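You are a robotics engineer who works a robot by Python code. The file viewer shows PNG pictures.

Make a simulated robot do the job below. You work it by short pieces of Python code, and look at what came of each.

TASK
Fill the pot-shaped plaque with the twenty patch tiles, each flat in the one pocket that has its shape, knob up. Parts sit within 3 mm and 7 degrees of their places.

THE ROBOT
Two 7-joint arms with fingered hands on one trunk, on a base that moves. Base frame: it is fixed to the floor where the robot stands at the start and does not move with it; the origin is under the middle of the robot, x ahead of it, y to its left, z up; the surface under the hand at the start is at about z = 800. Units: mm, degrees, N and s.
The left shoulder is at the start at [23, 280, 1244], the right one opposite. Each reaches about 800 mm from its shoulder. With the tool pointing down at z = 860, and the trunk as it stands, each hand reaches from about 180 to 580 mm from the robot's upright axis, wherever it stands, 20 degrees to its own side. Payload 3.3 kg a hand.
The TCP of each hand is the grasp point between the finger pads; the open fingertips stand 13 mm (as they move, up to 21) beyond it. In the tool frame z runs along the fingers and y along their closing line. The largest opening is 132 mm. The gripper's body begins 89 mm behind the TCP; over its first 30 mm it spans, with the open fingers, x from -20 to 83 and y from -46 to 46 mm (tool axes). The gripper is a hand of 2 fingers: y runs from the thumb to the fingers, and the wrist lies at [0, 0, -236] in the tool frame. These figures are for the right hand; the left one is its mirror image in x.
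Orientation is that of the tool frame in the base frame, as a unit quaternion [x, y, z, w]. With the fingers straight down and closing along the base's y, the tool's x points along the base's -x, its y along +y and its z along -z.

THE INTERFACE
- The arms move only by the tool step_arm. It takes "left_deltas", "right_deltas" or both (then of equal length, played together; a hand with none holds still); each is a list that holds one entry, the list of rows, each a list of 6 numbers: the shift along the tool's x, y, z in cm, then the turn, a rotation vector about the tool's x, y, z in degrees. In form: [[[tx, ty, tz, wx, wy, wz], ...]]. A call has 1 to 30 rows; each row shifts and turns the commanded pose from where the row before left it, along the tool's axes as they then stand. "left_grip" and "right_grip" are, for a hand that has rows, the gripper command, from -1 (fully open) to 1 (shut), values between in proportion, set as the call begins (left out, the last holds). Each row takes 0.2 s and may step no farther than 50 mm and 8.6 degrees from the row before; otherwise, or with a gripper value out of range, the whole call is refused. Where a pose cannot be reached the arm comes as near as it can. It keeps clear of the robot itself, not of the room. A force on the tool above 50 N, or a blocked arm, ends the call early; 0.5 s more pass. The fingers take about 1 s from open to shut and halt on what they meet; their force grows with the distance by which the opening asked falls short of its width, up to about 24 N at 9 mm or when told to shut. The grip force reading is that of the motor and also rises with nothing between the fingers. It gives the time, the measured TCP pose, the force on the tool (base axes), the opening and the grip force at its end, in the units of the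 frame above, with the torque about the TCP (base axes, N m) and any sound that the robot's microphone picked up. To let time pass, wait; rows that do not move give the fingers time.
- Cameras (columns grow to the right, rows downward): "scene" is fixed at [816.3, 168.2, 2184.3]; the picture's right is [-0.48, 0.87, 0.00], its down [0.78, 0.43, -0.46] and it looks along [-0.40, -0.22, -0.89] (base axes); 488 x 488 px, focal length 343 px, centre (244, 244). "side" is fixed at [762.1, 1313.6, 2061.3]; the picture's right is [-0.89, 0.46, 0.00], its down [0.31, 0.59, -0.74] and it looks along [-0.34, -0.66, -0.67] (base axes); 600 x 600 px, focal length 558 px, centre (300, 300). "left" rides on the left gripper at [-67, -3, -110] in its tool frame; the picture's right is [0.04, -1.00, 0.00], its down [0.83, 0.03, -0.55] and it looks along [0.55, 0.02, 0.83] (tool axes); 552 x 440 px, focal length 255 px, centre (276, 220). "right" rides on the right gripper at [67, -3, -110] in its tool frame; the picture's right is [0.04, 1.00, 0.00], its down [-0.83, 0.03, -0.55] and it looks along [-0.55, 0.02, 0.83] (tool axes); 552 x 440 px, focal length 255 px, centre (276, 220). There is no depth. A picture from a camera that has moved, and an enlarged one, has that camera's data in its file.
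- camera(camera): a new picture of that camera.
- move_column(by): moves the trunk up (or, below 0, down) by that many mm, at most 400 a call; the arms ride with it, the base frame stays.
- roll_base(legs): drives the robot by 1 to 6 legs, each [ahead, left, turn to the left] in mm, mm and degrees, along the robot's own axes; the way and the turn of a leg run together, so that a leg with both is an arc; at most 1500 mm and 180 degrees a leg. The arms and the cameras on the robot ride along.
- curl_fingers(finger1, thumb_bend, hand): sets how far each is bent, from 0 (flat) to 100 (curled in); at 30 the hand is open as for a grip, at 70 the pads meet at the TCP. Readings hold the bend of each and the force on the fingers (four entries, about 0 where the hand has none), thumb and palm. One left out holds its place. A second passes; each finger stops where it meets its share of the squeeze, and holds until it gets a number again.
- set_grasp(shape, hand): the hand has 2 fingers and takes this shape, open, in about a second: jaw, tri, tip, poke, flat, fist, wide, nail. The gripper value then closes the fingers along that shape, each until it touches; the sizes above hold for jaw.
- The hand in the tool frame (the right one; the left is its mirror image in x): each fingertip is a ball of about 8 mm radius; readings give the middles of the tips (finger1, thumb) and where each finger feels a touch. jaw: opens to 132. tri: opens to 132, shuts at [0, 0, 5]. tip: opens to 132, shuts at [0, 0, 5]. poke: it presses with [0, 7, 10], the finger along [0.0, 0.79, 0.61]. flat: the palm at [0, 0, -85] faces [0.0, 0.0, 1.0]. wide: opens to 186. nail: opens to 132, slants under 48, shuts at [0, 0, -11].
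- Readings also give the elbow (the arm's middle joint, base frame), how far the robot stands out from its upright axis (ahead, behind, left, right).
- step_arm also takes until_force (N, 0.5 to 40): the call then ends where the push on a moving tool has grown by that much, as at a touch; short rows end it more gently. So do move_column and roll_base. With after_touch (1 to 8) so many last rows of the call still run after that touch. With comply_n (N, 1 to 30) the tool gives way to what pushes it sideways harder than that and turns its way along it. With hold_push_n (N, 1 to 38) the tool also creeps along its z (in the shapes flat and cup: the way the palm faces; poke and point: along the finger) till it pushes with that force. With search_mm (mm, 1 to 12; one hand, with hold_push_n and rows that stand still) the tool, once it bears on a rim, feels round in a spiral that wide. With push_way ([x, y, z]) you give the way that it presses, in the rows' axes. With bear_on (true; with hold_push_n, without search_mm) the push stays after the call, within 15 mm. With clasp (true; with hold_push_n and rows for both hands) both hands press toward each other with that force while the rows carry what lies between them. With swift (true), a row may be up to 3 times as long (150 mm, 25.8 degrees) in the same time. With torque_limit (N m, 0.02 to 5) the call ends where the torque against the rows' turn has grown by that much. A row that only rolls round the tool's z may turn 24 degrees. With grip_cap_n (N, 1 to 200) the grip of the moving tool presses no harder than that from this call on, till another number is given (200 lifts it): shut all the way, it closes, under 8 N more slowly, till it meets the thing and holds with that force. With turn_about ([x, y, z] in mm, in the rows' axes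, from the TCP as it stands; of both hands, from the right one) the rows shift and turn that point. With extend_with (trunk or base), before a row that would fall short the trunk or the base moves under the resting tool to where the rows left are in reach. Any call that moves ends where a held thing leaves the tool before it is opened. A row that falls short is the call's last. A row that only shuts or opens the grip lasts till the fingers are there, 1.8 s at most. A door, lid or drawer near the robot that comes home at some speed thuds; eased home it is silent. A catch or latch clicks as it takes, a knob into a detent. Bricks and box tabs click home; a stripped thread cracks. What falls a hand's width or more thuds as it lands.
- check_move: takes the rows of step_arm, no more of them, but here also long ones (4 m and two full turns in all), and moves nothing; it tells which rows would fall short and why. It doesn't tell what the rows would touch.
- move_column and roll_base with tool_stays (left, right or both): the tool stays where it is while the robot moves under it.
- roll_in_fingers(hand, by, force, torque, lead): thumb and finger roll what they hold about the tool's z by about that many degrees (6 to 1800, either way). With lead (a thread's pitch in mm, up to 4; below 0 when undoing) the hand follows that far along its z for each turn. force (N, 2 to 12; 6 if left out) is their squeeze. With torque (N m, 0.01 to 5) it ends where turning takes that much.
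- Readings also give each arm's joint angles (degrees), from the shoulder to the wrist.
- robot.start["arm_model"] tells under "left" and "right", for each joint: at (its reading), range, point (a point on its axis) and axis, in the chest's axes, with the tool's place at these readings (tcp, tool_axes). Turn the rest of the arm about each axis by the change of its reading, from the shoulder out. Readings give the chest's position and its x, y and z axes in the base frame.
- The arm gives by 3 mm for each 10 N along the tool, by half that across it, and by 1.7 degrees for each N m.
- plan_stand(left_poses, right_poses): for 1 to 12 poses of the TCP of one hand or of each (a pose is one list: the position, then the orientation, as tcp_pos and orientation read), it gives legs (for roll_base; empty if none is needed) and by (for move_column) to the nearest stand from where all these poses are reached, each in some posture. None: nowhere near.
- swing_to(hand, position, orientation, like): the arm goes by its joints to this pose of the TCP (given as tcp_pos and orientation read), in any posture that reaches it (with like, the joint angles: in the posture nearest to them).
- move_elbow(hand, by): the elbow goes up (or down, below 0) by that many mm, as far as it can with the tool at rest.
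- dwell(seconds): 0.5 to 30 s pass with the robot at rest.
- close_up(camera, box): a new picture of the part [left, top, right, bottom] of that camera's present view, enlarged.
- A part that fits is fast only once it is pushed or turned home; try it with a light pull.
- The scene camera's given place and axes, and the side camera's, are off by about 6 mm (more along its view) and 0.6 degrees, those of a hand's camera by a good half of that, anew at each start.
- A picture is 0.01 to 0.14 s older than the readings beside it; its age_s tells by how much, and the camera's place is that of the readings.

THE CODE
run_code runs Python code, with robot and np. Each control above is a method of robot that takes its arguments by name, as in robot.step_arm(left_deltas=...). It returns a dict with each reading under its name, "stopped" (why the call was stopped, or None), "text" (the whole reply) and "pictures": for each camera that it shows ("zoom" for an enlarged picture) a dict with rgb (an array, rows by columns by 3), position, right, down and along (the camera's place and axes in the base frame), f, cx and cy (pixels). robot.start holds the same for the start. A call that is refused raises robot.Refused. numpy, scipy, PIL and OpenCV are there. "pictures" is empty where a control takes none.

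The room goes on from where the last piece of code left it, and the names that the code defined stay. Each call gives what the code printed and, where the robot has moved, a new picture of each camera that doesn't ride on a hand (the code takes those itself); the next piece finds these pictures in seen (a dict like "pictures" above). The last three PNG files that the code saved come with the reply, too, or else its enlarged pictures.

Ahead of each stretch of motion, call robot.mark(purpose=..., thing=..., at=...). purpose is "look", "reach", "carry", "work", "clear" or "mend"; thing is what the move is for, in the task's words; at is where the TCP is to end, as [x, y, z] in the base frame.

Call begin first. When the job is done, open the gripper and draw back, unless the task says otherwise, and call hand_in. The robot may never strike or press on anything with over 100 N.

Request:
begin()

```text
The code runs in /workdir/runs/start0.
time_s: 0.0
left_tcp_pos: [449.2, 345.5, 1102.3]
left_orientation: [0.0, 1.0, 0.0, -0.001]
left_ft_force: [-0.4, 0.0, -0.2]
left_torque: [0.03, 0.01, -0.02]
left_opening: 132.0
left_grasp_force: 0.0
left_shape: jaw
left_bend: [30.0, 30.0]
left_finger forces: [0.0, 0.1, 0.0, 0.1, 0.0, 0.1]
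left_fingertips: [[0.1, 74.3, 5.5], [0.0, -74.8, 5.1]]
left_joint angles: [129.8, 28.8, -127.7, 75.1, -83.8, 36.3, -143.1]
left_elbow: [240.1, 402.4, 1397.9]
right_tcp_pos: [342.9, -47.2, 1124.3]
right_orientation: [0.0, 1.0, -0.001, -0.001]
right_ft_force: [-0.4, -0.5, -0.3]
right_torque: [0.06, 0.02, -0.02]
right_opening: 131.9
right_grasp_force: 0.0
right_shape: jaw
right_bend: [30.0, 30.0]
right_finger forces: [0.0, 0.1, 0.0, 0.1, 0.0, 0.0]
right_fingertips: [[0.1, 74.0, 4.8], [0.7, -73.7, 5.0]]
right_joint angles: [128.6, -1.8, -97.1, 87.1, -83.7, 38.0, 88.6]
right_elbow: [255.8, -242.5, 1418.8]
trunk travel left (down, up): [-525.0, 236.0]
robot x, y, heading: [-1.0, 2.0, -0.3]
stands out: [541.0, 280.0, 479.0, 332.0]
chest position: [8.1, 2.2, 1243.3]
chest axes: [[0.9998, 0.0, -0.0186], [0.0, 1.0, -0.0013], [0.0186, 0.0013, 0.9998]]
at 0 s; pictures: scene, side
```

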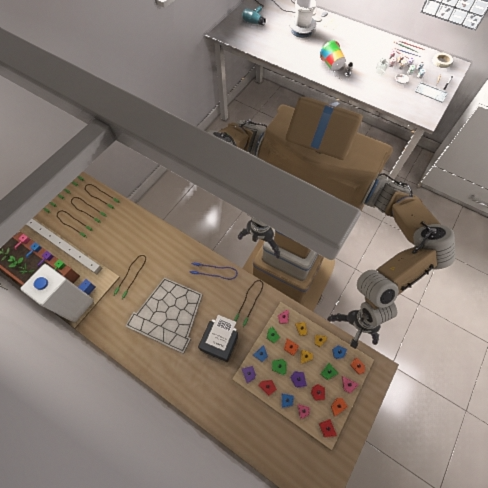

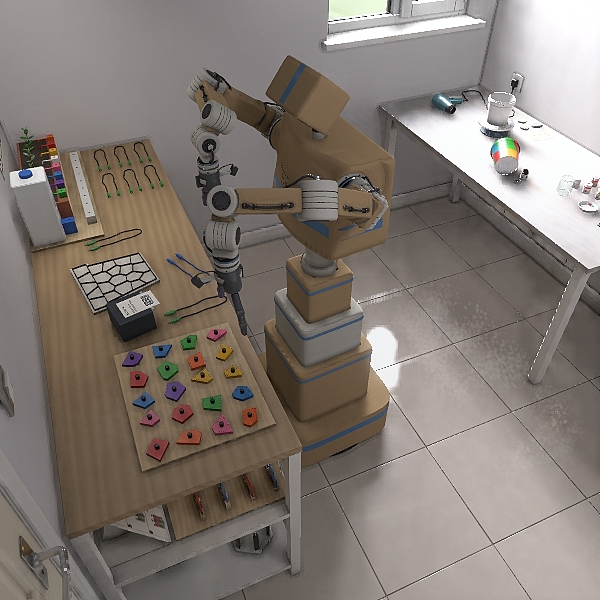

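```python
import numpy as np, cv2, json
from PIL import Image
print(robot.start.keys())
print(robot.start['arm_model'])
for k,v in robot.start['pictures'].items():
    print(k,{a:b for a,b in v.items() if a!='rgb'})
def save(n,rgb): Image.fromarray(np.asarray(rgb).astype(np.uint8)).save(n)
r=robot.close_up(camera='scene',box=[115,265,215,365]); z1=r['pictures']['zoom']; print(r['text']); print({a:b for a,b in z1.items() if a!='rgb'}, z1['rgb'].shape)
save('a.png',z1['rgb'])
r=robot.close_up(camera='scene',box=[225,295,385,455]); z2=r['pictures']['zoom']; save('b.png',z2['rgb'])
r=robot.camera(camera='left'); L0=r['pictures']['left']; print({a:b for a,b in L0.items() if a!='rgb'})
r=robot.camera(camera='right'); R0=r['pictures']['right']
save('c.png',np.hstack([L0['rgb'],R0['rgb']]))
```

```text
dict_keys(['stopped', 'text', 'time_s', 'left_tcp_pos', 'left_orientation', 'left_ft_force', 'left_torque', 'left_opening', 'left_grasp_force', 'left_shape', 'left_bend', 'left_finger forces', 'left_fingertips', 'left_joint angles', 'left_elbow', 'right_tcp_pos', 'right_orientation', 'right_ft_force', 'right_torque', 'right_opening', 'right_grasp_force', 'right_shape', 'right_bend', 'right_finger forces', 'right_fingertips', 'right_joint angles', 'right_elbow', 'trunk travel left (down, up)', 'robot x, y, heading', 'stands out', 'chest position', 'chest axes', 'pictures', 'arm_model'])
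{'left': {'at': [129.85, 28.83, -127.65, 75.12, -83.8, 36.26, -143.06], 'range': [[-66.0, 170.0], [-23.0, 147.0], [-147.0, 147.0], [2.0, 144.0], [-84.0, 84.0], [-115.0, 115.0], [-172.0, 172.0]], 'point': [[15.1, 212.5, 1.2], [15.1, 278.6, 1.3], [73.7, 320.7, 50.6], [229.7, 399.2, 159.4], [408.3, 309.2, 162.6], [434.7, 342.7, 106.1], [435.9, 342.8, 51.1]], 'axis': [[0.0, -1.0, -0.0013], [-0.6437, -0.001, 0.7652], [-0.6704, -0.4815, -0.5646], [0.2843, 0.5362, -0.7948], [-0.4719, -0.6433, -0.6028], [-0.799, 0.6012, -0.0161], [-0.0215, -0.0017, 0.9998]], 'slides': [False, False, False, False, False, False, False], 'tcp': [439.8, 343.1, -130.2], 'tool_axes': [[-0.9998, 0.0002, -0.0215], [0.0001, 1.0, 0.0017], [0.0215, 0.0017, -0.9998]]}, 'right': {'at': [128.63, -1.8, -97.1, 87.1, -83.73, 37.97, 88.63], 'range': [[-66.0, 170.0], [-23.0, 147.0], [-147.0, 147.0], [2.0, 144.0], [-84.0, 84.0], [-115.0, 115.0], [-172.0, 172.0]], 'point': [[15.1, -215.8, 0.6], [15.1, -281.8, 0.5], [83.1, -279.2, 55.3], [243.3, -244.8, 179.9], [283.5, -48.9, 181.5], [328.2, -49.8, 126.6], [329.4, -49.8, 71.6]], 'axis': [[0.0, -1.0, -0.0013], [0.6274, 0.001, -0.7787], [0.7783, 0.0306, 0.6271], [-0.6256, 0.1225, 0.7704], [0.7746, -0.0197, 0.6321], [0.0237, 0.9997, 0.0021], [0.0216, 0.0015, -0.9998]], 'slides': [False, False, False, False, False, False, False], 'tcp': [333.4, -49.5, -109.7], 'tool_axes': [[-0.9998, -0.0001, -0.0216], [-0.0001, 1.0, 0.0015], [0.0216, 0.0015, -0.9998]]}}
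scene {'position': array([ 816.3,  168.2, 2184.3]), 'right': array([-0.4849,  0.8746,  0.    ]), 'down': array([ 0.778 ,  0.4313, -0.4568]), 'along': array([-0.3995, -0.2215, -0.8896]), 'f': 342.6, 'cx': 244.0, 'cy': 244.0, 'age_s': 0.08}
right {'position': array([ 274.9,  -49.1, 1235. ]), 'right': array([-4.290e-02,  9.991e-01, -9.000e-04]), 'down': array([0.8324, 0.0362, 0.553 ]), 'along': array([ 0.5525,  0.023 , -0.8331]), 'f': 255.4, 'cx': 276.0, 'cy': 220.0, 'age_s': 0.027}
left {'position': array([ 516. ,  344.4, 1211.5]), 'right': array([-4.190e-02, -9.992e-01,  2.000e-04]), 'down': array([-0.8323,  0.0351,  0.5533]), 'along': array([-0.5528,  0.023 , -0.833 ]), 'f': 255.4, 'cx': 276.0, 'cy': 220.0, 'age_s': 0.034}
side {'position': array([ 762.1, 1313.6, 2061.3]), 'right': array([-0.8867,  0.4624,  0.    ]), 'down': array([ 0.3102,  0.5949, -0.7415]), 'along': array([-0.3429, -0.6575, -0.6709]), 'f': 557.5, 'cx': 300.0, 'cy': 300.0, 'age_s': 0.071}
4.88 times; it has an f, cx and cy of its own
{'position': array([ 816.3,  168.2, 2184.3]), 'right': array([-0.4849,  0.8746,  0.    ]), 'down': array([ 0.778 ,  0.4313, -0.4568]), 'along': array([-0.3995, -0.2215, -0.8896]), 'f': 1672.0, 'cx': 629.5, 'cy': -102.5, 'age_s': 0.08} (488, 488, 3)
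{'position': array([ 516. ,  344.4, 1211.5]), 'right': array([-4.190e-02, -9.992e-01,  2.000e-04]), 'down': array([-0.8323,  0.0351,  0.5533]), 'along': array([-0.5528,  0.023 , -0.833 ]), 'f': 255.4, 'cx': 276.0, 'cy': 220.0, 'age_s': 0.034}
at 0 s; pictures: a.png, b.png, c.png
```

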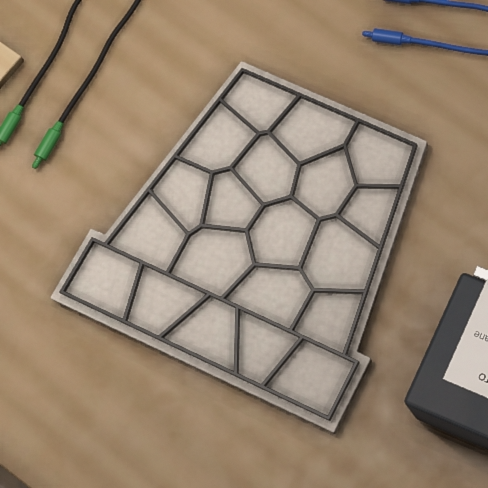

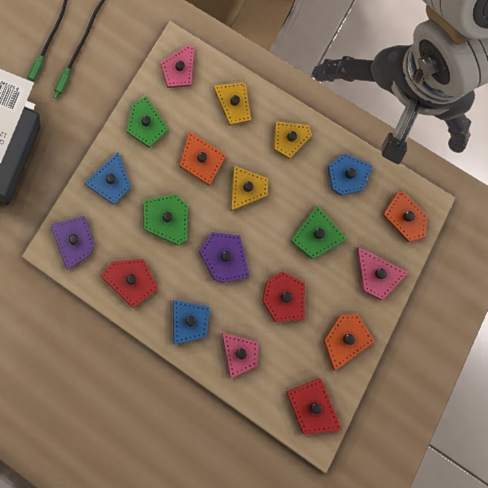

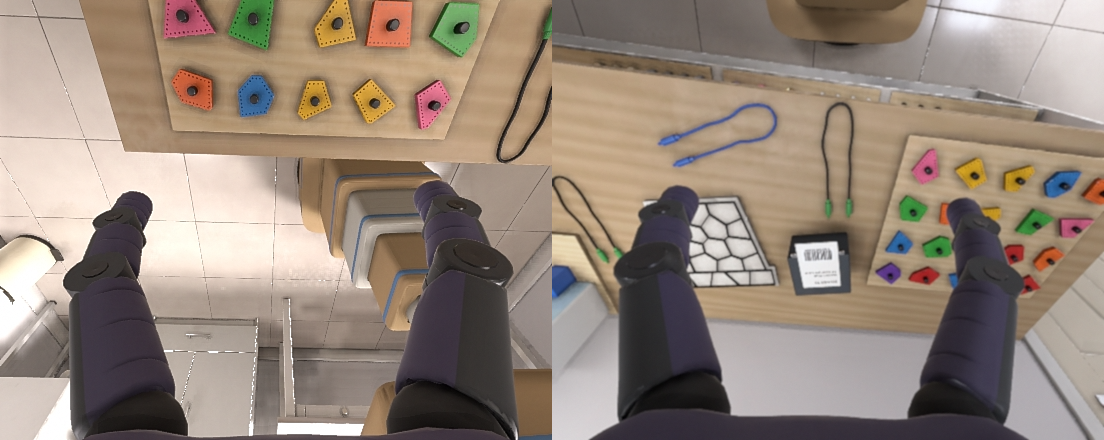

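```python
def proj(c,P):
    P=np.asarray(P,float); d=P-c['position']
    z=d@c['along']
    return np.stack([c['cx']+c['f']*(d@c['right'])/z, c['cy']+c['f']*(d@c['down'])/z],-1)
def ray(c,uv):
    uv=np.asarray(uv,float)
    return c['along']+((uv[...,0:1]-c['cx'])/c['f'])*c['right']+((uv[...,1:2]-c['cy'])/c['f'])*c['down']
def hit(c,uv,z):
    d=ray(c,uv); t=(z-c['position'][2])/d[...,2:3]
    return c['position']+t*d
def tri(obs):
    A=np.zeros((3,3));b=np.zeros(3)
    for c,uv in obs:
        d=ray(c,uv); d/=np.linalg.norm(d); M=np.eye(3)-np.outer(d,d); A+=M; b+=M@c['position']
    p=np.linalg.solve(A,b)
    return p,[float(np.linalg.norm(np.cross(p-c['position'],ray(c,uv)/np.linalg.norm(ray(c,uv))))) for c,uv in obs]
SC=robot.start['pictures']['scene']; SD=robot.start['pictures']['side']
print(hit(SC,[[165,315],[305,370],[280,302],[375,360],[332,450],[232,380],[220,338]],800))
r=robot.close_up(camera='side',box=[65,235,165,335]); s1=r['pictures']['zoom']; save('a.png',s1['rgb'])
r=robot.close_up(camera='side',box=[110,315,280,485]); s2=r['pictures']['zoom']; save('b.png',s2['rgb'])
r=robot.close_up(camera='right',box=[100,170,320,320]); s3=r['pictures']['zoom']; save('c.png',s3['rgb'])
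print(s1['rgb'].shape,s3['rgb'].shape)
```

```text
[[ 638.44969258 -301.25377589  800.        ]
 [ 554.90218744  289.72471398  800.        ]
 [ 359.97596785   87.19536057  800.        ]
 [ 390.12617839  511.47386514  800.        ]
 [ 749.41712548  480.28942512  800.        ]
 [ 721.06371067   63.59775309  800.        ]
 [ 608.88719488  -56.07285125  800.        ]]
(600, 600, 3) (440, 552, 3)
at 0 s; pictures: a.png, b.png, c.png
```

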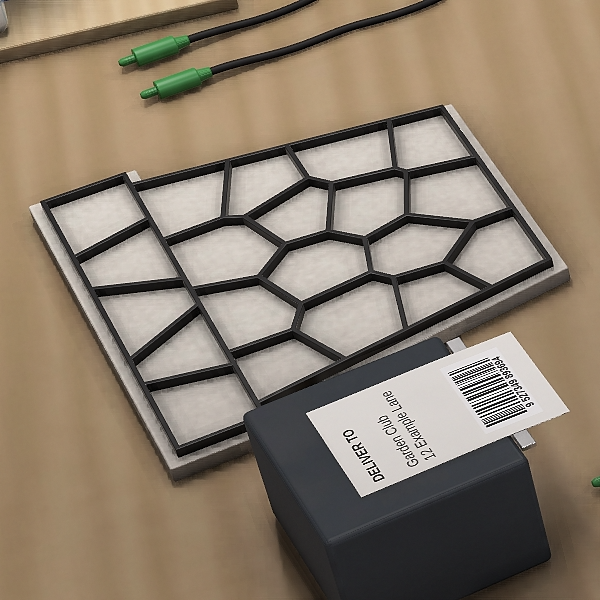

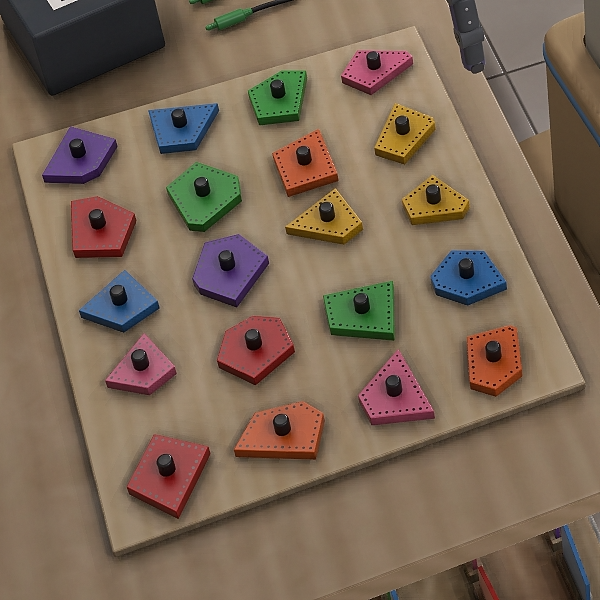

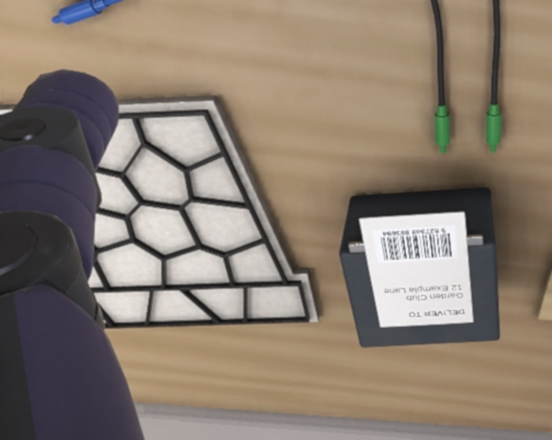

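```python
def zoom(cam,box): return robot.close_up(camera=cam,box=[int(round(b)) for b in box])['pictures']['zoom']
def rectify(cs,xr,yr,z,res):
    # picture: rows = -x (far is up), cols = -y (left is left)
    if isinstance(cs,dict): cs=[cs]
    xs=np.arange(xr[1],xr[0],-res); ys=np.arange(yr[1],yr[0],-res)
    X,Y=np.meshgrid(xs,ys,indexing='ij'); P=np.stack([X,Y,np.full_like(X,z)],-1)
    out=np.zeros(X.shape+(3,),np.float32); best=np.zeros(X.shape)
    for c in cs:
        uv=proj(c,P)-0.5; h,w=c['rgb'].shape[:2]
        m=np.minimum(np.minimum(uv[...,0],w-1-uv[...,0]),np.minimum(uv[...,1],h-1-uv[...,1]))
        im=cv2.remap(np.asarray(c['rgb']),uv[...,0].astype(np.float32),uv[...,1].astype(np.float32),cv2.INTER_CUBIC)
        k=m>best; out[k]=im[k]; best[k]=m[k]
    return out.astype(np.uint8)
scT=[zoom('scene',[x,y,x+81,y+81]) for x in (228,262,298) for y in (296,334,372)]
scP=[zoom('scene',[124,273,205,354])]
sdT=[zoom('side',[x,y,x+100,y+100]) for x in (110,180) for y in (318,378)]
sdP=[s1]
# triangulate
print('plaque corner base top', tri([(z1,(425,143)),(s1,(570,270))]), tri([(z1,(241,62)),(s1,(452,104))]), tri([(z1,(52,296)),(s1,(30,208))]), tri([(z1,(334,430)),(s1,(172,470))]))
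print('board', tri([(z2,(170,21)),(s2,(415,27))]),tri([(z2,(455,198)),(s2,(584,381))]),tri([(z2,(327,473)),(s2,(114,552))]),tri([(z2,(23,257)),(s2,(13,143))]))
print('knob', tri([(z2,(315,409)),(s2,(166,461))]), tri([(z2,(180,66)),(s2,(374,56))]))
save('a.png',rectify(scT,(340,780),(50,530),815,0.5))
save('b.png',rectify(scP,(490,790),(-450,-150),815,0.33))
save('c.png',rectify(sdP,(490,790),(-450,-150),815,0.33))
```

```text
plaque corner base top (array([ 504.13671605, -205.99549635,  831.60606727]), [7.140568817836044, 7.1405688178360265]) (array([ 521.69647754, -381.12589438,  838.88011076]), [7.94416663241669, 7.944166632416483]) (array([ 763.65036583, -399.045774  ,  836.17565786]), [10.266625466369026, 10.26662546636931]) (array([ 739.53261195, -143.28939703,  830.60151953]), [9.575301543427305, 9.575301543427322])
board (array([375.64059433,  91.51426828, 828.47569295]), [7.80390579598146, 7.803905795981425]) (array([406.09366033, 502.08012647, 824.821202  ]), [6.827803683920983, 6.827803683921062]) (array([758.44905244, 476.83573393, 819.93303488]), [8.248503145071641, 8.248503145071655]) (array([728.02284632,  66.64090334, 828.7810926 ]), [8.196514358092795, 8.19651435809277])
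knob (array([706.64292227, 436.39212823, 840.44361111]), [6.793614312964631, 6.793614312964636]) (array([428.91550993, 130.57325989, 850.10684099]), [6.221875423742294, 6.2218754237421425])
at 0 s; pictures: a.png, b.png, c.png
```

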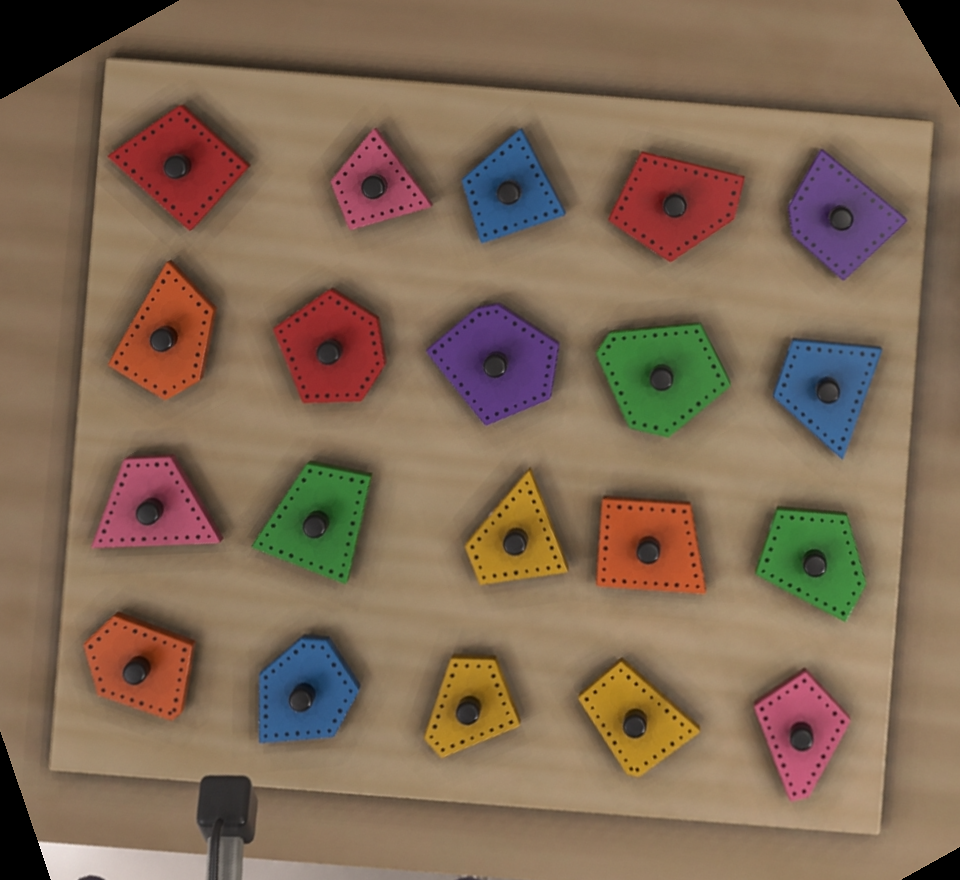

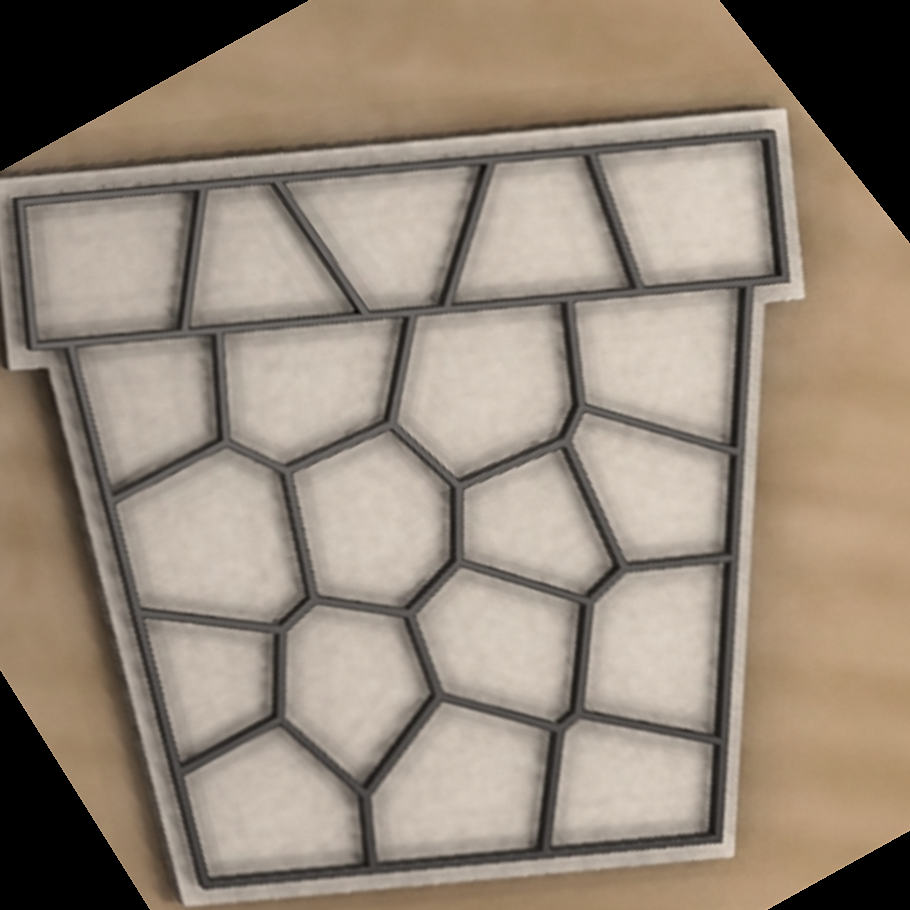

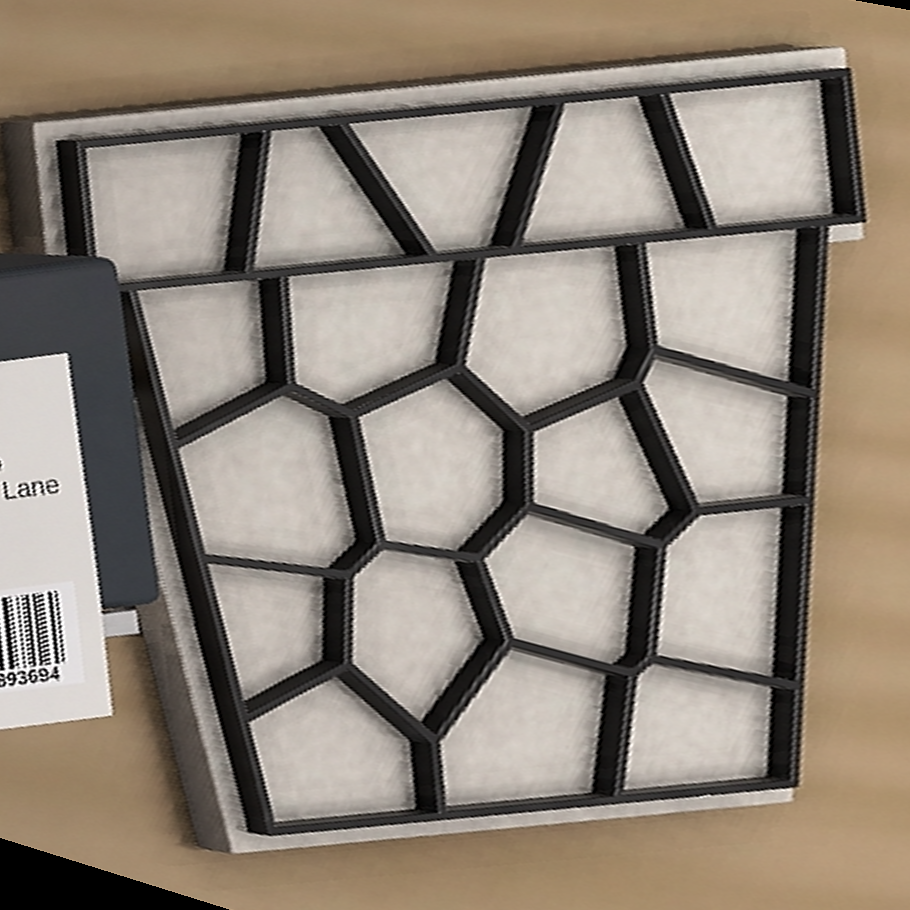

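```python
import time
a=zoom('side',[200,220,440,600-140]); save('a.png',a['rgb'])
b=zoom('right',[150,0,450,150]); save('b.png',b['rgb'])
c=zoom('left',[250,100,470,340]); save('c.png',c['rgb'])
dn=[0,1,0,0]
def P(x,y,z=850,q=dn): return [x,y,z]+list(q)
for name,poses in [('far tile',[P(700,440)]),('far pocket',[P(730,-370)]),('both',[P(700,440),P(730,-370)]),('mid',[P(560,280),P(630,-280)]),('near',[P(420,130),P(540,-220)])]:
    for h in ('left','right'):
        r=robot.plan_stand(**{h+'_poses':poses}); print(name,h,r['text'])
```

```text
far tile left legs: [[0.0, 300.0, 0.0], [0.0, 0.0, -60.0]]
by: -100.0
far tile right legs: [[75.0, 450.0, 0.0], [0.0, 0.0, 60.0]]
by: 0.0
far pocket left legs: [[0.0, -300.0, 0.0], [0.0, 0.0, -90.0]]
by: -100.0
far pocket right legs: [[0.0, -225.0, 0.0], [0.0, 0.0, 60.0]]
by: -200.0
both left legs: None
by: None
both right legs: None
by: None
mid left legs: [[0.0, -150.0, 0.0], [0.0, 0.0, -60.0]]
by: -100.0
mid right legs: [[0.0, 75.0, 0.0], [0.0, 0.0, 60.0]]
by: -100.0
near left legs: [[0.0, -225.0, 0.0], [0.0, 0.0, -30.0]]
by: -100.0
near right legs: [[0.0, 0.0, 30.0]]
by: -100.0
at 0 s; pictures: scene, side, a.png, b.png, c.png
```

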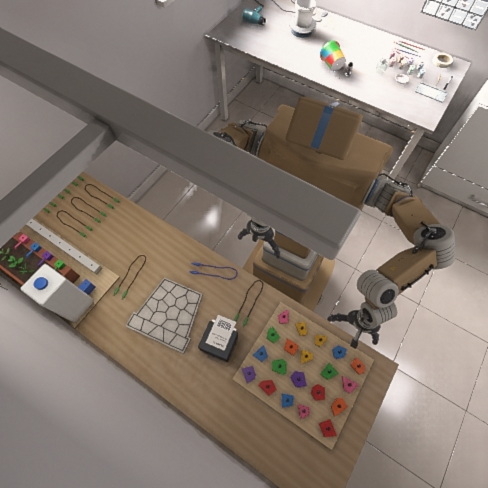

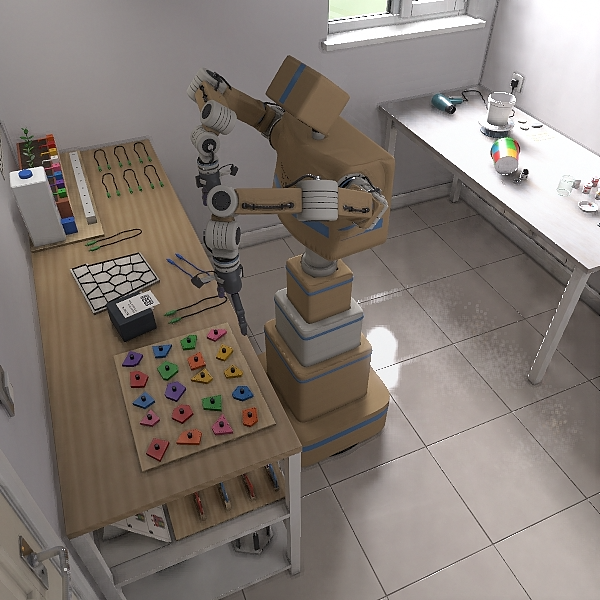

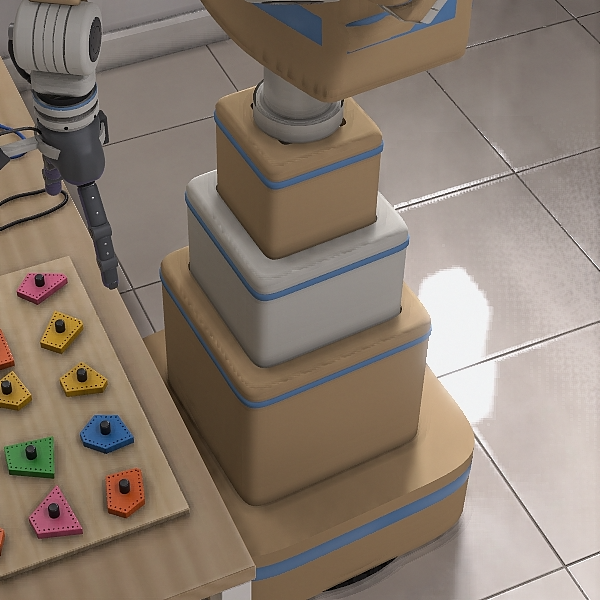

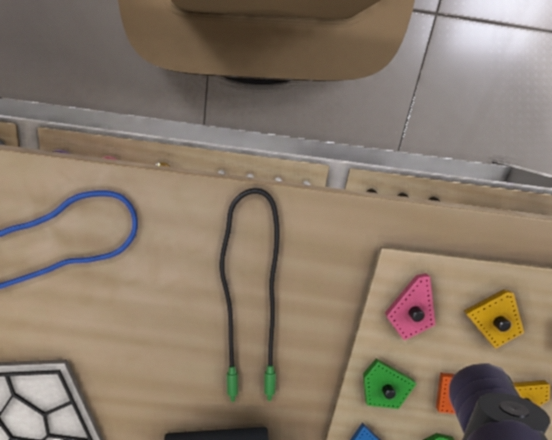

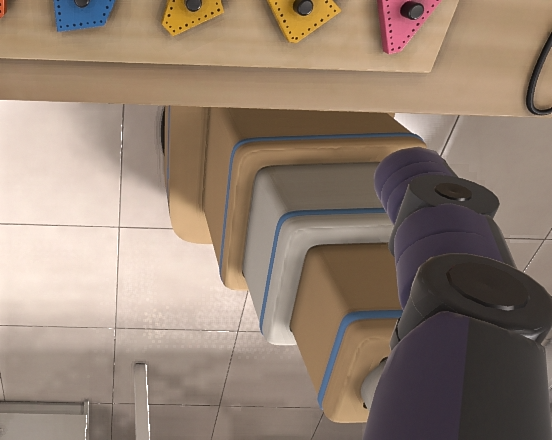

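```python
print('table edge R', hit(b,[[5,147],[276,180],[545,218]],812))
print('table edge L', hit(c,[[5,99],[500,115]],812), hit(L0,[[124,151]],812))
print('table edge scene', hit(SC,[[398,366],[85,174]],812))
for z in (100,150,200,250):
    print('base z',z, hit(b,[[125,10],[165,68],[260,77],[350,78],[408,10]],z).round().tolist())
for z in (200,300,400,500): print('rail',z,hit(b,[[5,100],[276,133],[545,172]],z).round().tolist())
for z in (150,200,250): print('base side',z,hit(a,[[475,440],[440,505],[260,555],[430,375]],z).round().tolist())
d=zoom('side',[150,440,400,600]); save('a.png',d['rgb'])
d2=zoom('side',[230,340,410,500]); save('b.png',d2['rgb'])
d3=zoom('scene',[230,200,370,340]); save('c.png',d3['rgb'])
```

```text
table edge R [[ 318.25128663 -227.5112824   812.        ]
 [ 332.75897267  -10.69303206  812.        ]
 [ 352.35677448  221.77285039  812.        ]]
table edge L [[382.08567638 452.31973561 812.        ]
 [349.03572643  13.86755987 812.        ]] [[392.8058256  591.67259148 812.        ]]
table edge scene [[  372.34790162   592.33423914   812.        ]
 [  241.67856142 -1064.94554718   812.        ]]
base z 100 [[155.0, -254.0, 100.0], [240.0, -183.0, 100.0], [246.0, 5.0, 100.0], [240.0, 183.0, 100.0], [132.0, 272.0, 100.0]]
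base z 150 [[160.0, -245.0, 150.0], [241.0, -177.0, 150.0], [247.0, 2.0, 150.0], [242.0, 173.0, 150.0], [139.0, 258.0, 150.0]]
base z 200 [[165.0, -236.0, 200.0], [243.0, -171.0, 200.0], [249.0, -0.0, 200.0], [243.0, 163.0, 200.0], [145.0, 244.0, 200.0]]
base z 250 [[171.0, -227.0, 250.0], [244.0, -165.0, 250.0], [250.0, -2.0, 250.0], [245.0, 152.0, 250.0], [151.0, 230.0, 250.0]]
rail 200 [[304.0, -469.0, 200.0], [335.0, 37.0, 200.0], [379.0, 578.0, 200.0]]
rail 300 [[301.0, -428.0, 300.0], [329.0, 29.0, 300.0], [369.0, 517.0, 300.0]]
rail 400 [[298.0, -387.0, 400.0], [323.0, 20.0, 400.0], [359.0, 457.0, 400.0]]
rail 500 [[295.0, -347.0, 500.0], [318.0, 12.0, 500.0], [349.0, 396.0, 500.0]]
base side 150 [[-273.0, 164.0, 150.0], [-146.0, 249.0, 150.0], [161.0, 196.0, 150.0], [-285.0, 5.0, 150.0]]
base side 200 [[-246.0, 194.0, 200.0], [-122.0, 276.0, 200.0], [177.0, 225.0, 200.0], [-257.0, 39.0, 200.0]]
base side 250 [[-219.0, 224.0, 250.0], [-99.0, 304.0, 250.0], [193.0, 255.0, 250.0], [-230.0, 73.0, 250.0]]
at 0 s; pictures: a.png, b.png, c.png
```

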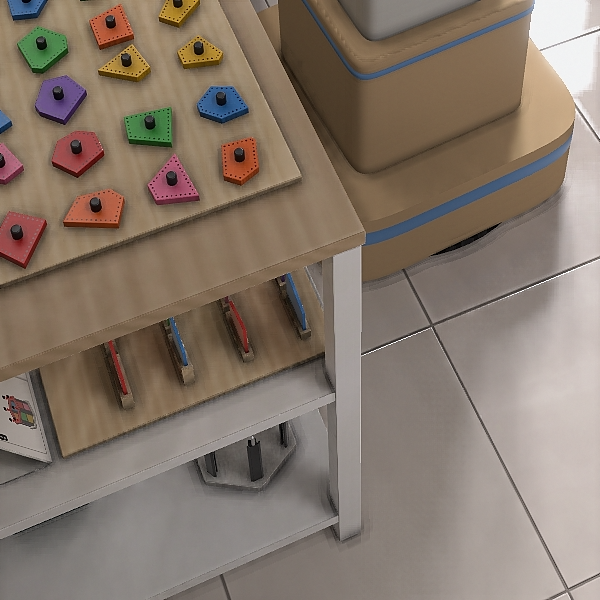

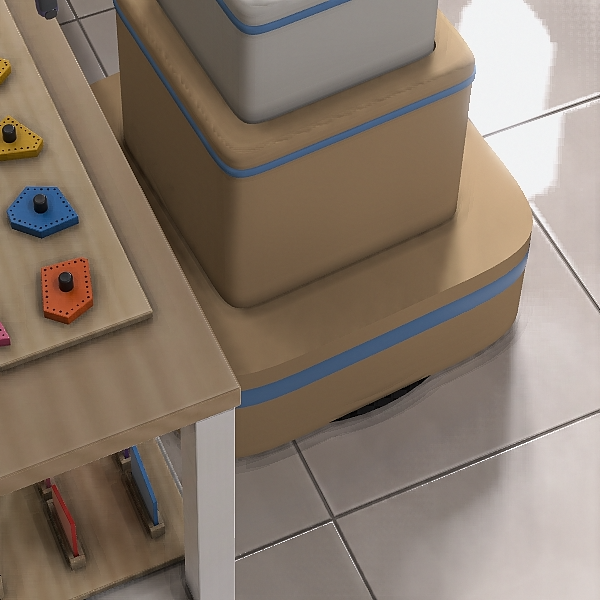

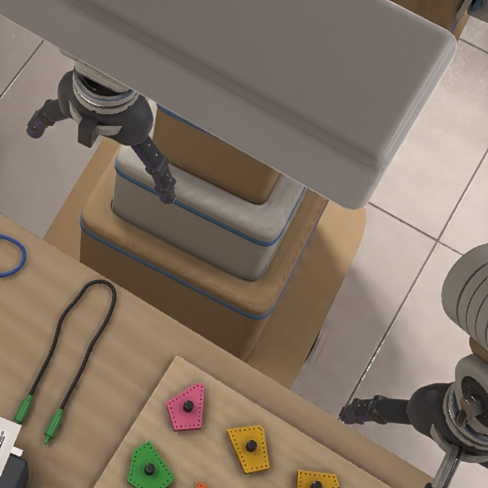

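```python
from scipy.spatial.transform import Rotation as Rot
from scipy.optimize import least_squares
AM=robot.start['arm_model']
def rod(a,t):
    K=np.array([[0,-a[2],a[1]],[a[2],0,-a[0]],[-a[1],a[0],0]]); return np.eye(3)+np.sin(t)*K+(1-np.cos(t))*K@K
def fk(q,h='left',full=False):
    m=AM[h]; R=np.eye(3); t=np.zeros(3); pts=[];axs=[]
    for i in range(7):
        a=np.array(m['axis'][i]); a=a/np.linalg.norm(a); p=np.array(m['point'][i])
        pts.append(R@p+t); axs.append(R@a)
        Ri=rod(a,np.radians(q[i]-m['at'][i])); ti=p-Ri@p
        t=R@ti+t; R=R@Ri
    pos=R@np.array(m['tcp'])+t; Rt=R@np.array(m['tool_axes']).T
    return (pos,Rt,np.array(pts),np.array(axs)) if full else (pos,Rt)
p,R_,pts,axs=fk([0]*7,full=True); print(p.round(),R_.round(2)); print(pts.round()); print(axs.round(2))
rng=np.array(AM['left']['range'])
def Rdown(yaw): return Rot.from_euler('z',yaw,degrees=True).as_matrix()@np.diag([-1.,1,-1])
def ik(pos,R,q0,h='left',w=0.02,margin=3,freeyaw=False):
    rg=np.array(AM[h]['range'])
    def f(q):
        p,Rr=fk(q,h)
        e=(Rr[:,2]-R[:,2]) if freeyaw else Rot.from_matrix(Rr@R.T).as_rotvec()
        return np.r_[p-pos,300*e,w*(q-q0)]
    s=least_squares(f,np.clip(q0,rg[:,0]+margin+.01,rg[:,1]-margin-.01),bounds=(rg[:,0]+margin,rg[:,1]-margin),max_nfev=60)
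    return s.x,np.linalg.norm(s.fun[:6])
q0=np.array(AM['left']['at'])
for zc in (-400,-300,-220):
  print('z',zc)
  for az in (20,40,60,80,100,120,140,155):
    row=[]
    for rr in (200,300,400,480,520,550,570):
        pos=np.array([15+rr*np.cos(np.radians(az)),279+rr*np.sin(np.radians(az)),zc])
        best=1e9
        for qq in (q0,np.array([0,70,-70,60,-20,60,0.]),np.array([60,60,-100,60,-20,60,0.])):
            q,e=ik(pos,Rdown(0),qq,freeyaw=True,w=0.002); best=min(best,e)
            if best<1: break
        row.append(round(best))
    print(az,row)
```

```text
[  18.  280. -795.] [[-0.  1.  0.]
 [ 1.  0.  0.]
 [ 0.  0. -1.]]
[[  15.  212.    1.]
 [  15.  279.    1.]
 [  15.  279.  -86.]
 [  44.  279. -290.]
 [  17.  279. -488.]
 [  17.  279. -559.]
 [  17.  280. -614.]]
[[ 0. -1. -0.]
 [ 1. -0.  0.]
 [-0. -0.  1.]
 [-0. -1. -0.]
 [ 1. -0.  0.]
 [-0. -1. -0.]
 [-0. -0.  1.]]
z -400
20 [0, 0, 0, 0, 7, 28, 43]
40 [0, 0, 0, 0, 5, 26, 40]
60 [0, 0, 0, 0, 0, 19, 33]
80 [0, 0, 0, 0, 0, 9, 25]
100 [0, 0, 0, 0, 0, 9, 25]
120 [0, 0, 0, 0, 13, 34, 48]
140 [0, 0, 0, 1, 11, 32, 47]
155 [0, 0, 12, 18, 36, 56, 69]
z -300
20 [26, 0, 0, 0, 3, 24, 38]
40 [25, 0, 0, 0, 5, 25, 39]
60 [24, 0, 0, 0, 0, 11, 25]
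80 [24, 0, 0, 0, 0, 0, 12]
100 [24, 0, 0, 0, 0, 0, 13]
120 [24, 0, 0, 0, 0, 13, 27]
140 [29, 26, 43, 17, 0, 19, 33]
155 [50, 54, 70, 48, 43, 55, 66]
z -220
20 [32, 0, 0, 0, 11, 31, 45]
40 [32, 0, 0, 0, 15, 34, 48]
60 [32, 0, 0, 0, 0, 0, 10]
80 [33, 0, 0, 0, 0, 0, 6]
100 [45, 21, 0, 0, 0, 0, 6]
120 [32, 89, 39, 0, 0, 2, 18]
140 [46, 41, 52, 17, 0, 17, 31]
155 [78, 86, 119, 66, 57, 60, 67]
at 0 s; pictures: none, as the robot has not moved
```

```python
Vpx=dict(A0=(17,202),A1=(200,188),A2=(278,182),A3=(487,164),A4=(591,154),A5=(770,135),
B0=(32,345),B1=(184,331),B2=(364,315),B3=(445,307),B4=(639,289),B5=(785,278),
C0=(70,343),C1=(217,330),C2=(410,313),C3=(569,298),C4=(748,283),
D0=(113,498),D1=(224,442),D2=(288,469),D3=(393,425),D4=(459,485),D5=(566,443),D6=(581,408),D7=(736,450),
E0=(141,613),E1=(280,627),E2=(310,601),E3=(410,610),E4=(457,562),E5=(586,599),E6=(622,567),E7=(731,557),
F0=(183,770),F1=(280,720),F2=(366,793),F3=(438,697),F4=(557,725),F5=(578,715),F6=(722,741),
G0=(204,883),G1=(370,866),G2=(544,851),G3=(718,837))
PK=[s.split() for s in """A0 A1 B1 B0;A1 A2 B2 B1;A2 A3 B3 B2;A3 A4 B4 B3;A4 A5 B5 B4;C0 C1 D1 D0;C1 C2 D3 D2 D1;C2 C3 D6 D5 D4 D3;C3 C4 D7 D6;D0 D1 D2 E2 E1 E0;D2 D3 D4 E4 E3 E2;D4 D5 E6 E5 E4;D5 D6 D7 E7 E6;E0 E1 F1 F0;E1 E2 E3 F3 F2 F1;E3 E4 E5 F5 F4 F3;E5 E6 E7 F6 F5;F0 F1 F2 G1 G0;F2 F3 F4 G2 G1;F4 F5 F6 G3 G2""".split(';')]
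V={k:np.array([790-0.33*v[1],-150-0.33*v[0]]) for k,v in Vpx.items()}
def area(P): return 0.5*np.sum(P[:,0]*np.roll(P[:,1],-1)-np.roll(P[:,0],-1)*P[:,1])
def cen(P):
    cr=P[:,0]*np.roll(P[:,1],-1)-np.roll(P[:,0],-1)*P[:,1]
    return ((P+np.roll(P,-1,0))*cr[:,None]).sum(0)/(3*cr.sum())
def ccw(P): return P if area(P)>0 else P[::-1]
def inset(P,d):
    P=ccw(np.array(P)); Q=P.copy()
    for i in range(len(P)):
        a,b=P[i],P[(i+1)%len(P)]; t=(b-a)/np.linalg.norm(b-a); n=np.array([-t[1],t[0]])
        s=(Q-a)@n-d; out=[]
        for k in range(len(Q)):
            k2=(k+1)%len(Q)
            if s[k]>=0: out.append(Q[k])
            if s[k]*s[k2]<0: out.append(Q[k]+(Q[k2]-Q[k])*s[k]/(s[k]-s[k2]))
        Q=np.array(out)
    return Q
def radial(P,c,n=360):
    P=ccw(P); th=np.arange(n)*2*np.pi/n; D=np.stack([np.cos(th),np.sin(th)],1); r=np.full(n,1e9)
    for i in range(len(P)):
        a,b=P[i],P[(i+1)%len(P)]
        if np.linalg.norm(b-a)<1e-6: continue
        t=(b-a)/np.linalg.norm(b-a); no=np.array([t[1],-t[0]]); den=D@no
        k=den>1e-6; r[k]=np.minimum(r[k],((a-c)@no)/den[k])
    return r
im=rectify(scT,(340,780),(50,530),815,0.25)
hsv=cv2.cvtColor(cv2.GaussianBlur(im,(0,0),1),cv2.COLOR_RGB2HSV).astype(float)
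lab=cv2.cvtColor(cv2.GaussianBlur(im,(0,0),1),cv2.COLOR_RGB2LAB).astype(float)
Kpx=[(176,167),(373,187),(509,192),(675,205),(841,218),(163,339),(329,352),(495,365),(661,378),(828,391),(149,511),(315,524),(515,542),(648,551),(815,564),(136,671),(302,698),(468,711),(635,724),(801,737)]
TN=['red','pink','blue','red','purple','orange','red','purple','green','blue','pink','green','yellow','orange','green','orange','blue','yellow','yellow','pink']
f=im.astype(float)+5; ch=f/f.sum(2,keepdims=True); ch=cv2.GaussianBlur(ch,(0,0),1)
TP=[]
for (u,v) in Kpx:
    u*=2;v*=2; yy,xx=np.mgrid[:im.shape[0],:im.shape[1]]; rr=np.hypot(xx-u,yy-v)
    ct=np.median(ch[(rr>40)&(rr<55)],0); cb=np.median(ch[480:520,400:1400].reshape(-1,3),0)
    t=((ch-cb)@(ct-cb))/np.sum((ct-cb)**2)
    m=((t>0.5)&(np.linalg.norm(ch-ct,axis=2)<0.6*np.linalg.norm(ct-cb))&(rr<175))|(rr<45)
    m=cv2.morphologyEx(m.astype(np.uint8),cv2.MORPH_OPEN,np.ones((3,3),np.uint8))
    n,l=cv2.connectedComponents(m); m=(l==l[v,u]).astype(np.uint8)
    cn=max(cv2.findContours(m,cv2.RETR_EXTERNAL,cv2.CHAIN_APPROX_NONE)[0],key=len); h=cv2.convexHull(cn)[:,0].astype(float)
    TP.append(ccw(np.stack([780-0.25*h[:,1],530-0.25*h[:,0]],1)))
PP=[ccw(np.array([V[k] for k in p])) for p in PK]
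C=np.zeros((20,20));AN=np.zeros((20,20))
for j in range(20):
    Q=inset(PP[j],2.8); rp=radial(Q,cen(Q))
    for i in range(20):
        rt=radial(TP[i],cen(TP[i]))
        e=[np.sqrt(np.mean((np.roll(rt,s)-rp)**2)) for s in range(360)]
        C[i,j]=min(e); AN[i,j]=(np.argmin(e)+180)%360-180
from scipy.optimize import linear_sum_assignment
ii,jj=linear_sum_assignment(C); M=dict(zip(ii.tolist(),jj.tolist()))
for i,j in M.items():
    o=np.argsort(C[i]); print(i,TN[i],cen(TP[i]).round(),'->',j,cen(PP[j]).round(),'rot',AN[i,j],'err',C[i,j].round(2),'best',o[:2],C[i,o[:2]].round(2),'dist',np.linalg.norm(cen(TP[i])-cen(PP[j])).round(), 'area',round(area(TP[i])),round(area(inset(PP[j],2.8))))
```

```text
0 red [698. 440.] -> 0 [ 703. -186.] rot -133.0 err 1.54 best [0 7] [1.54 2.25] dist 625.0 area 2296 2063
1 pink [688. 342.] -> 13 [ 565. -221.] rot 158.0 err 1.96 best [5 1] [1.35 1.74] dist 576.0 area 1453 1214
2 blue [685. 275.] -> 5 [ 657. -200.] rot 167.0 err 1.59 best [5 3] [1.59 2.16] dist 476.0 area 1717 1498
3 red [678. 193.] -> 18 [ 530. -303.] rot -161.0 err 1.39 best [18  7] [1.39 2.71] dist 517.0 area 2374 2149
4 purple [672. 110.] -> 16 [ 576. -367.] rot -53.0 err 1.01 best [16  4] [1.01 1.53] dist 487.0 area 2152 1996
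5 orange [612. 446.] -> 6 [ 663. -252.] rot -55.0 err 1.59 best [ 6 18] [1.59 2.37] dist 700.0 area 2235 1979
6 red [606. 364.] -> 10 [ 618. -274.] rot -11.0 err 1.2 best [10  7] [1.2  1.85] dist 638.0 area 2287 2098
7 purple [599. 282.] -> 7 [ 663. -311.] rot -124.0 err 1.14 best [7 9] [1.14 2.6 ] dist 596.0 area 2580 2388
8 green [593. 199.] -> 9 [ 612. -221.] rot 167.0 err 1.5 best [9 7] [1.5  2.81] dist 421.0 area 2647 2397
9 blue [586. 117.] -> 3 [ 712. -328.] rot -65.0 err 1.82 best [ 3 16] [1.82 2.22] dist 463.0 area 2006 1746
10 pink [527. 453.] -> 2 [ 713. -279.] rot -177.0 err 2.74 best [ 2 16] [2.74 2.84] dist 756.0 area 2113 1692
11 green [520. 371.] -> 8 [ 672. -369.] rot 108.0 err 1.5 best [ 8 16] [1.5  2.32] dist 756.0 area 2219 1980
12 yellow [511. 272.] -> 1 [ 703. -235.] rot -106.0 err 1.92 best [1 2] [1.92 2.17] dist 542.0 area 1764 1496
13 orange [507. 206.] -> 4 [ 720. -380.] rot -170.0 err 1.97 best [ 4 16] [1.97 2.09] dist 623.0 area 2279 1976
14 green [500. 123.] -> 17 [ 523. -241.] rot 33.0 err 1.58 best [17 18] [1.58 2.02] dist 365.0 area 2120 1879
15 orange [448. 460.] -> 15 [ 578. -316.] rot 5.0 err 2.12 best [ 4 15] [2.05 2.12] dist 787.0 area 2093 1786
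16 blue [434. 378.] -> 14 [ 564. -267.] rot 49.0 err 1.34 best [14 10] [1.34 2.12] dist 657.0 area 2043 1847
17 yellow [428. 295.] -> 11 [ 616. -327.] rot 92.0 err 1.88 best [12 11] [1.85 1.88] dist 650.0 area 1655 1397
18 yellow [421. 212.] -> 19 [ 531. -358.] rot -134.0 err 2.04 best [ 8 19] [1.87 2.04] dist 581.0 area 1944 1664
19 pink [415. 130.] -> 12 [ 628. -366.] rot -127.0 err 1.85 best [17 12] [1.61 1.85] dist 540.0 area 1878 1608
at 0 s; pictures: none, as the robot has not moved
```

```python
for d_ in (1.4,):
  for j in range(20):
    Q=inset(PP[j],d_); rp=radial(Q,cen(Q))
    for i in range(20):
        rt=radial(TP[i],cen(TP[i]))
        e=[np.sqrt(np.mean((np.roll(rt,s)-rp)**2)) for s in range(360)]
        C[i,j]=min(e); AN[i,j]=(np.argmin(e)+180)%360-180
ii,jj=linear_sum_assignment(C); M=dict(zip(ii.tolist(),jj.tolist()))
def R2(a): a=np.radians(a); return np.array([[np.cos(a),-np.sin(a)],[np.sin(a),np.cos(a)]])
ov=im.copy()
for i,j in M.items():
    o=np.argsort(C[i]); Q=inset(PP[j],1.4); rp=radial(Q,cen(Q)); rt=radial(TP[i],cen(TP[i]))
    e=np.array([np.sqrt(np.mean((np.roll(rt,s)-rp)**2)) for s in range(360)]); far=np.abs((np.arange(360)-AN[i,j]+180)%360-180)>30
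    print(i,TN[i],'->',j,'rot',AN[i,j],'err',C[i,j].round(2),'2nd',o[1],C[i,o[1]].round(2),'other angle',e[far].min().round(2))
    W=(Q-cen(Q))@R2(-AN[i,j]).T+cen(TP[i])
    cv2.polylines(ov,[np.stack([(530-W[:,1])*4,(780-W[:,0])*4],1).round().astype(np.int32)],True,(255,255,255),2)
    cv2.putText(ov,f'{i}>{j}',(int((530-W[:,1].max())*4),int((780-W[:,0].max())*4)),0,1.2,(0,0,0),3)
save('a.png',cv2.resize(ov,None,fx=.6,fy=.6,interpolation=cv2.INTER_AREA))
lz=zoom('left',[160,60,280,130]); save('b.png',cv2.resize(lz['rgb'],None,fx=2,fy=2,interpolation=cv2.INTER_CUBIC))
sz=zoom('side',[130,410,210,470]); save('c.png',cv2.resize(sz['rgb'],None,fx=1.6,fy=1.6,interpolation=cv2.INTER_CUBIC))
```

```text
0 red -> 0 rot -133.0 err 0.55 2nd 16 1.73 other angle 2.25
1 pink -> 13 rot 158.0 err 0.71 2nd 5 2.36 other angle 2.87
2 blue -> 5 rot 167.0 err 0.4 2nd 1 1.9 other angle 2.6
3 red -> 18 rot -161.0 err 0.36 2nd 6 2.64 other angle 3.84
4 purple -> 16 rot -53.0 err 0.66 2nd 4 1.22 other angle 3.47
5 orange -> 6 rot -55.0 err 0.29 2nd 18 2.63 other angle 3.35
6 red -> 10 rot -11.0 err 0.5 2nd 14 2.3 other angle 1.8
7 purple -> 7 rot -123.0 err 0.53 2nd 10 2.21 other angle 2.69
8 green -> 9 rot 167.0 err 0.56 2nd 7 2.47 other angle 3.21
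9 blue -> 3 rot -65.0 err 0.68 2nd 2 1.96 other angle 3.95
10 pink -> 2 rot -177.0 err 1.12 2nd 3 1.94 other angle 4.05
11 green -> 8 rot 108.0 err 0.42 2nd 16 1.94 other angle 4.67
12 yellow -> 1 rot -105.0 err 0.54 2nd 5 2.26 other angle 3.47
13 orange -> 4 rot -170.0 err 0.64 2nd 16 1.19 other angle 2.46
14 green -> 17 rot 33.0 err 0.42 2nd 15 2.28 other angle 3.92
15 orange -> 15 rot 5.0 err 0.77 2nd 4 2.17 other angle 2.06
16 blue -> 14 rot 49.0 err 0.54 2nd 15 2.32 other angle 2.36
17 yellow -> 11 rot 92.0 err 0.45 2nd 12 2.21 other angle 3.81
18 yellow -> 19 rot -134.0 err 0.63 2nd 15 2.67 other angle 3.47
19 pink -> 12 rot -127.0 err 0.45 2nd 17 2.36 other angle 4.25
at 0 s; pictures: a.png, b.png, c.png
```

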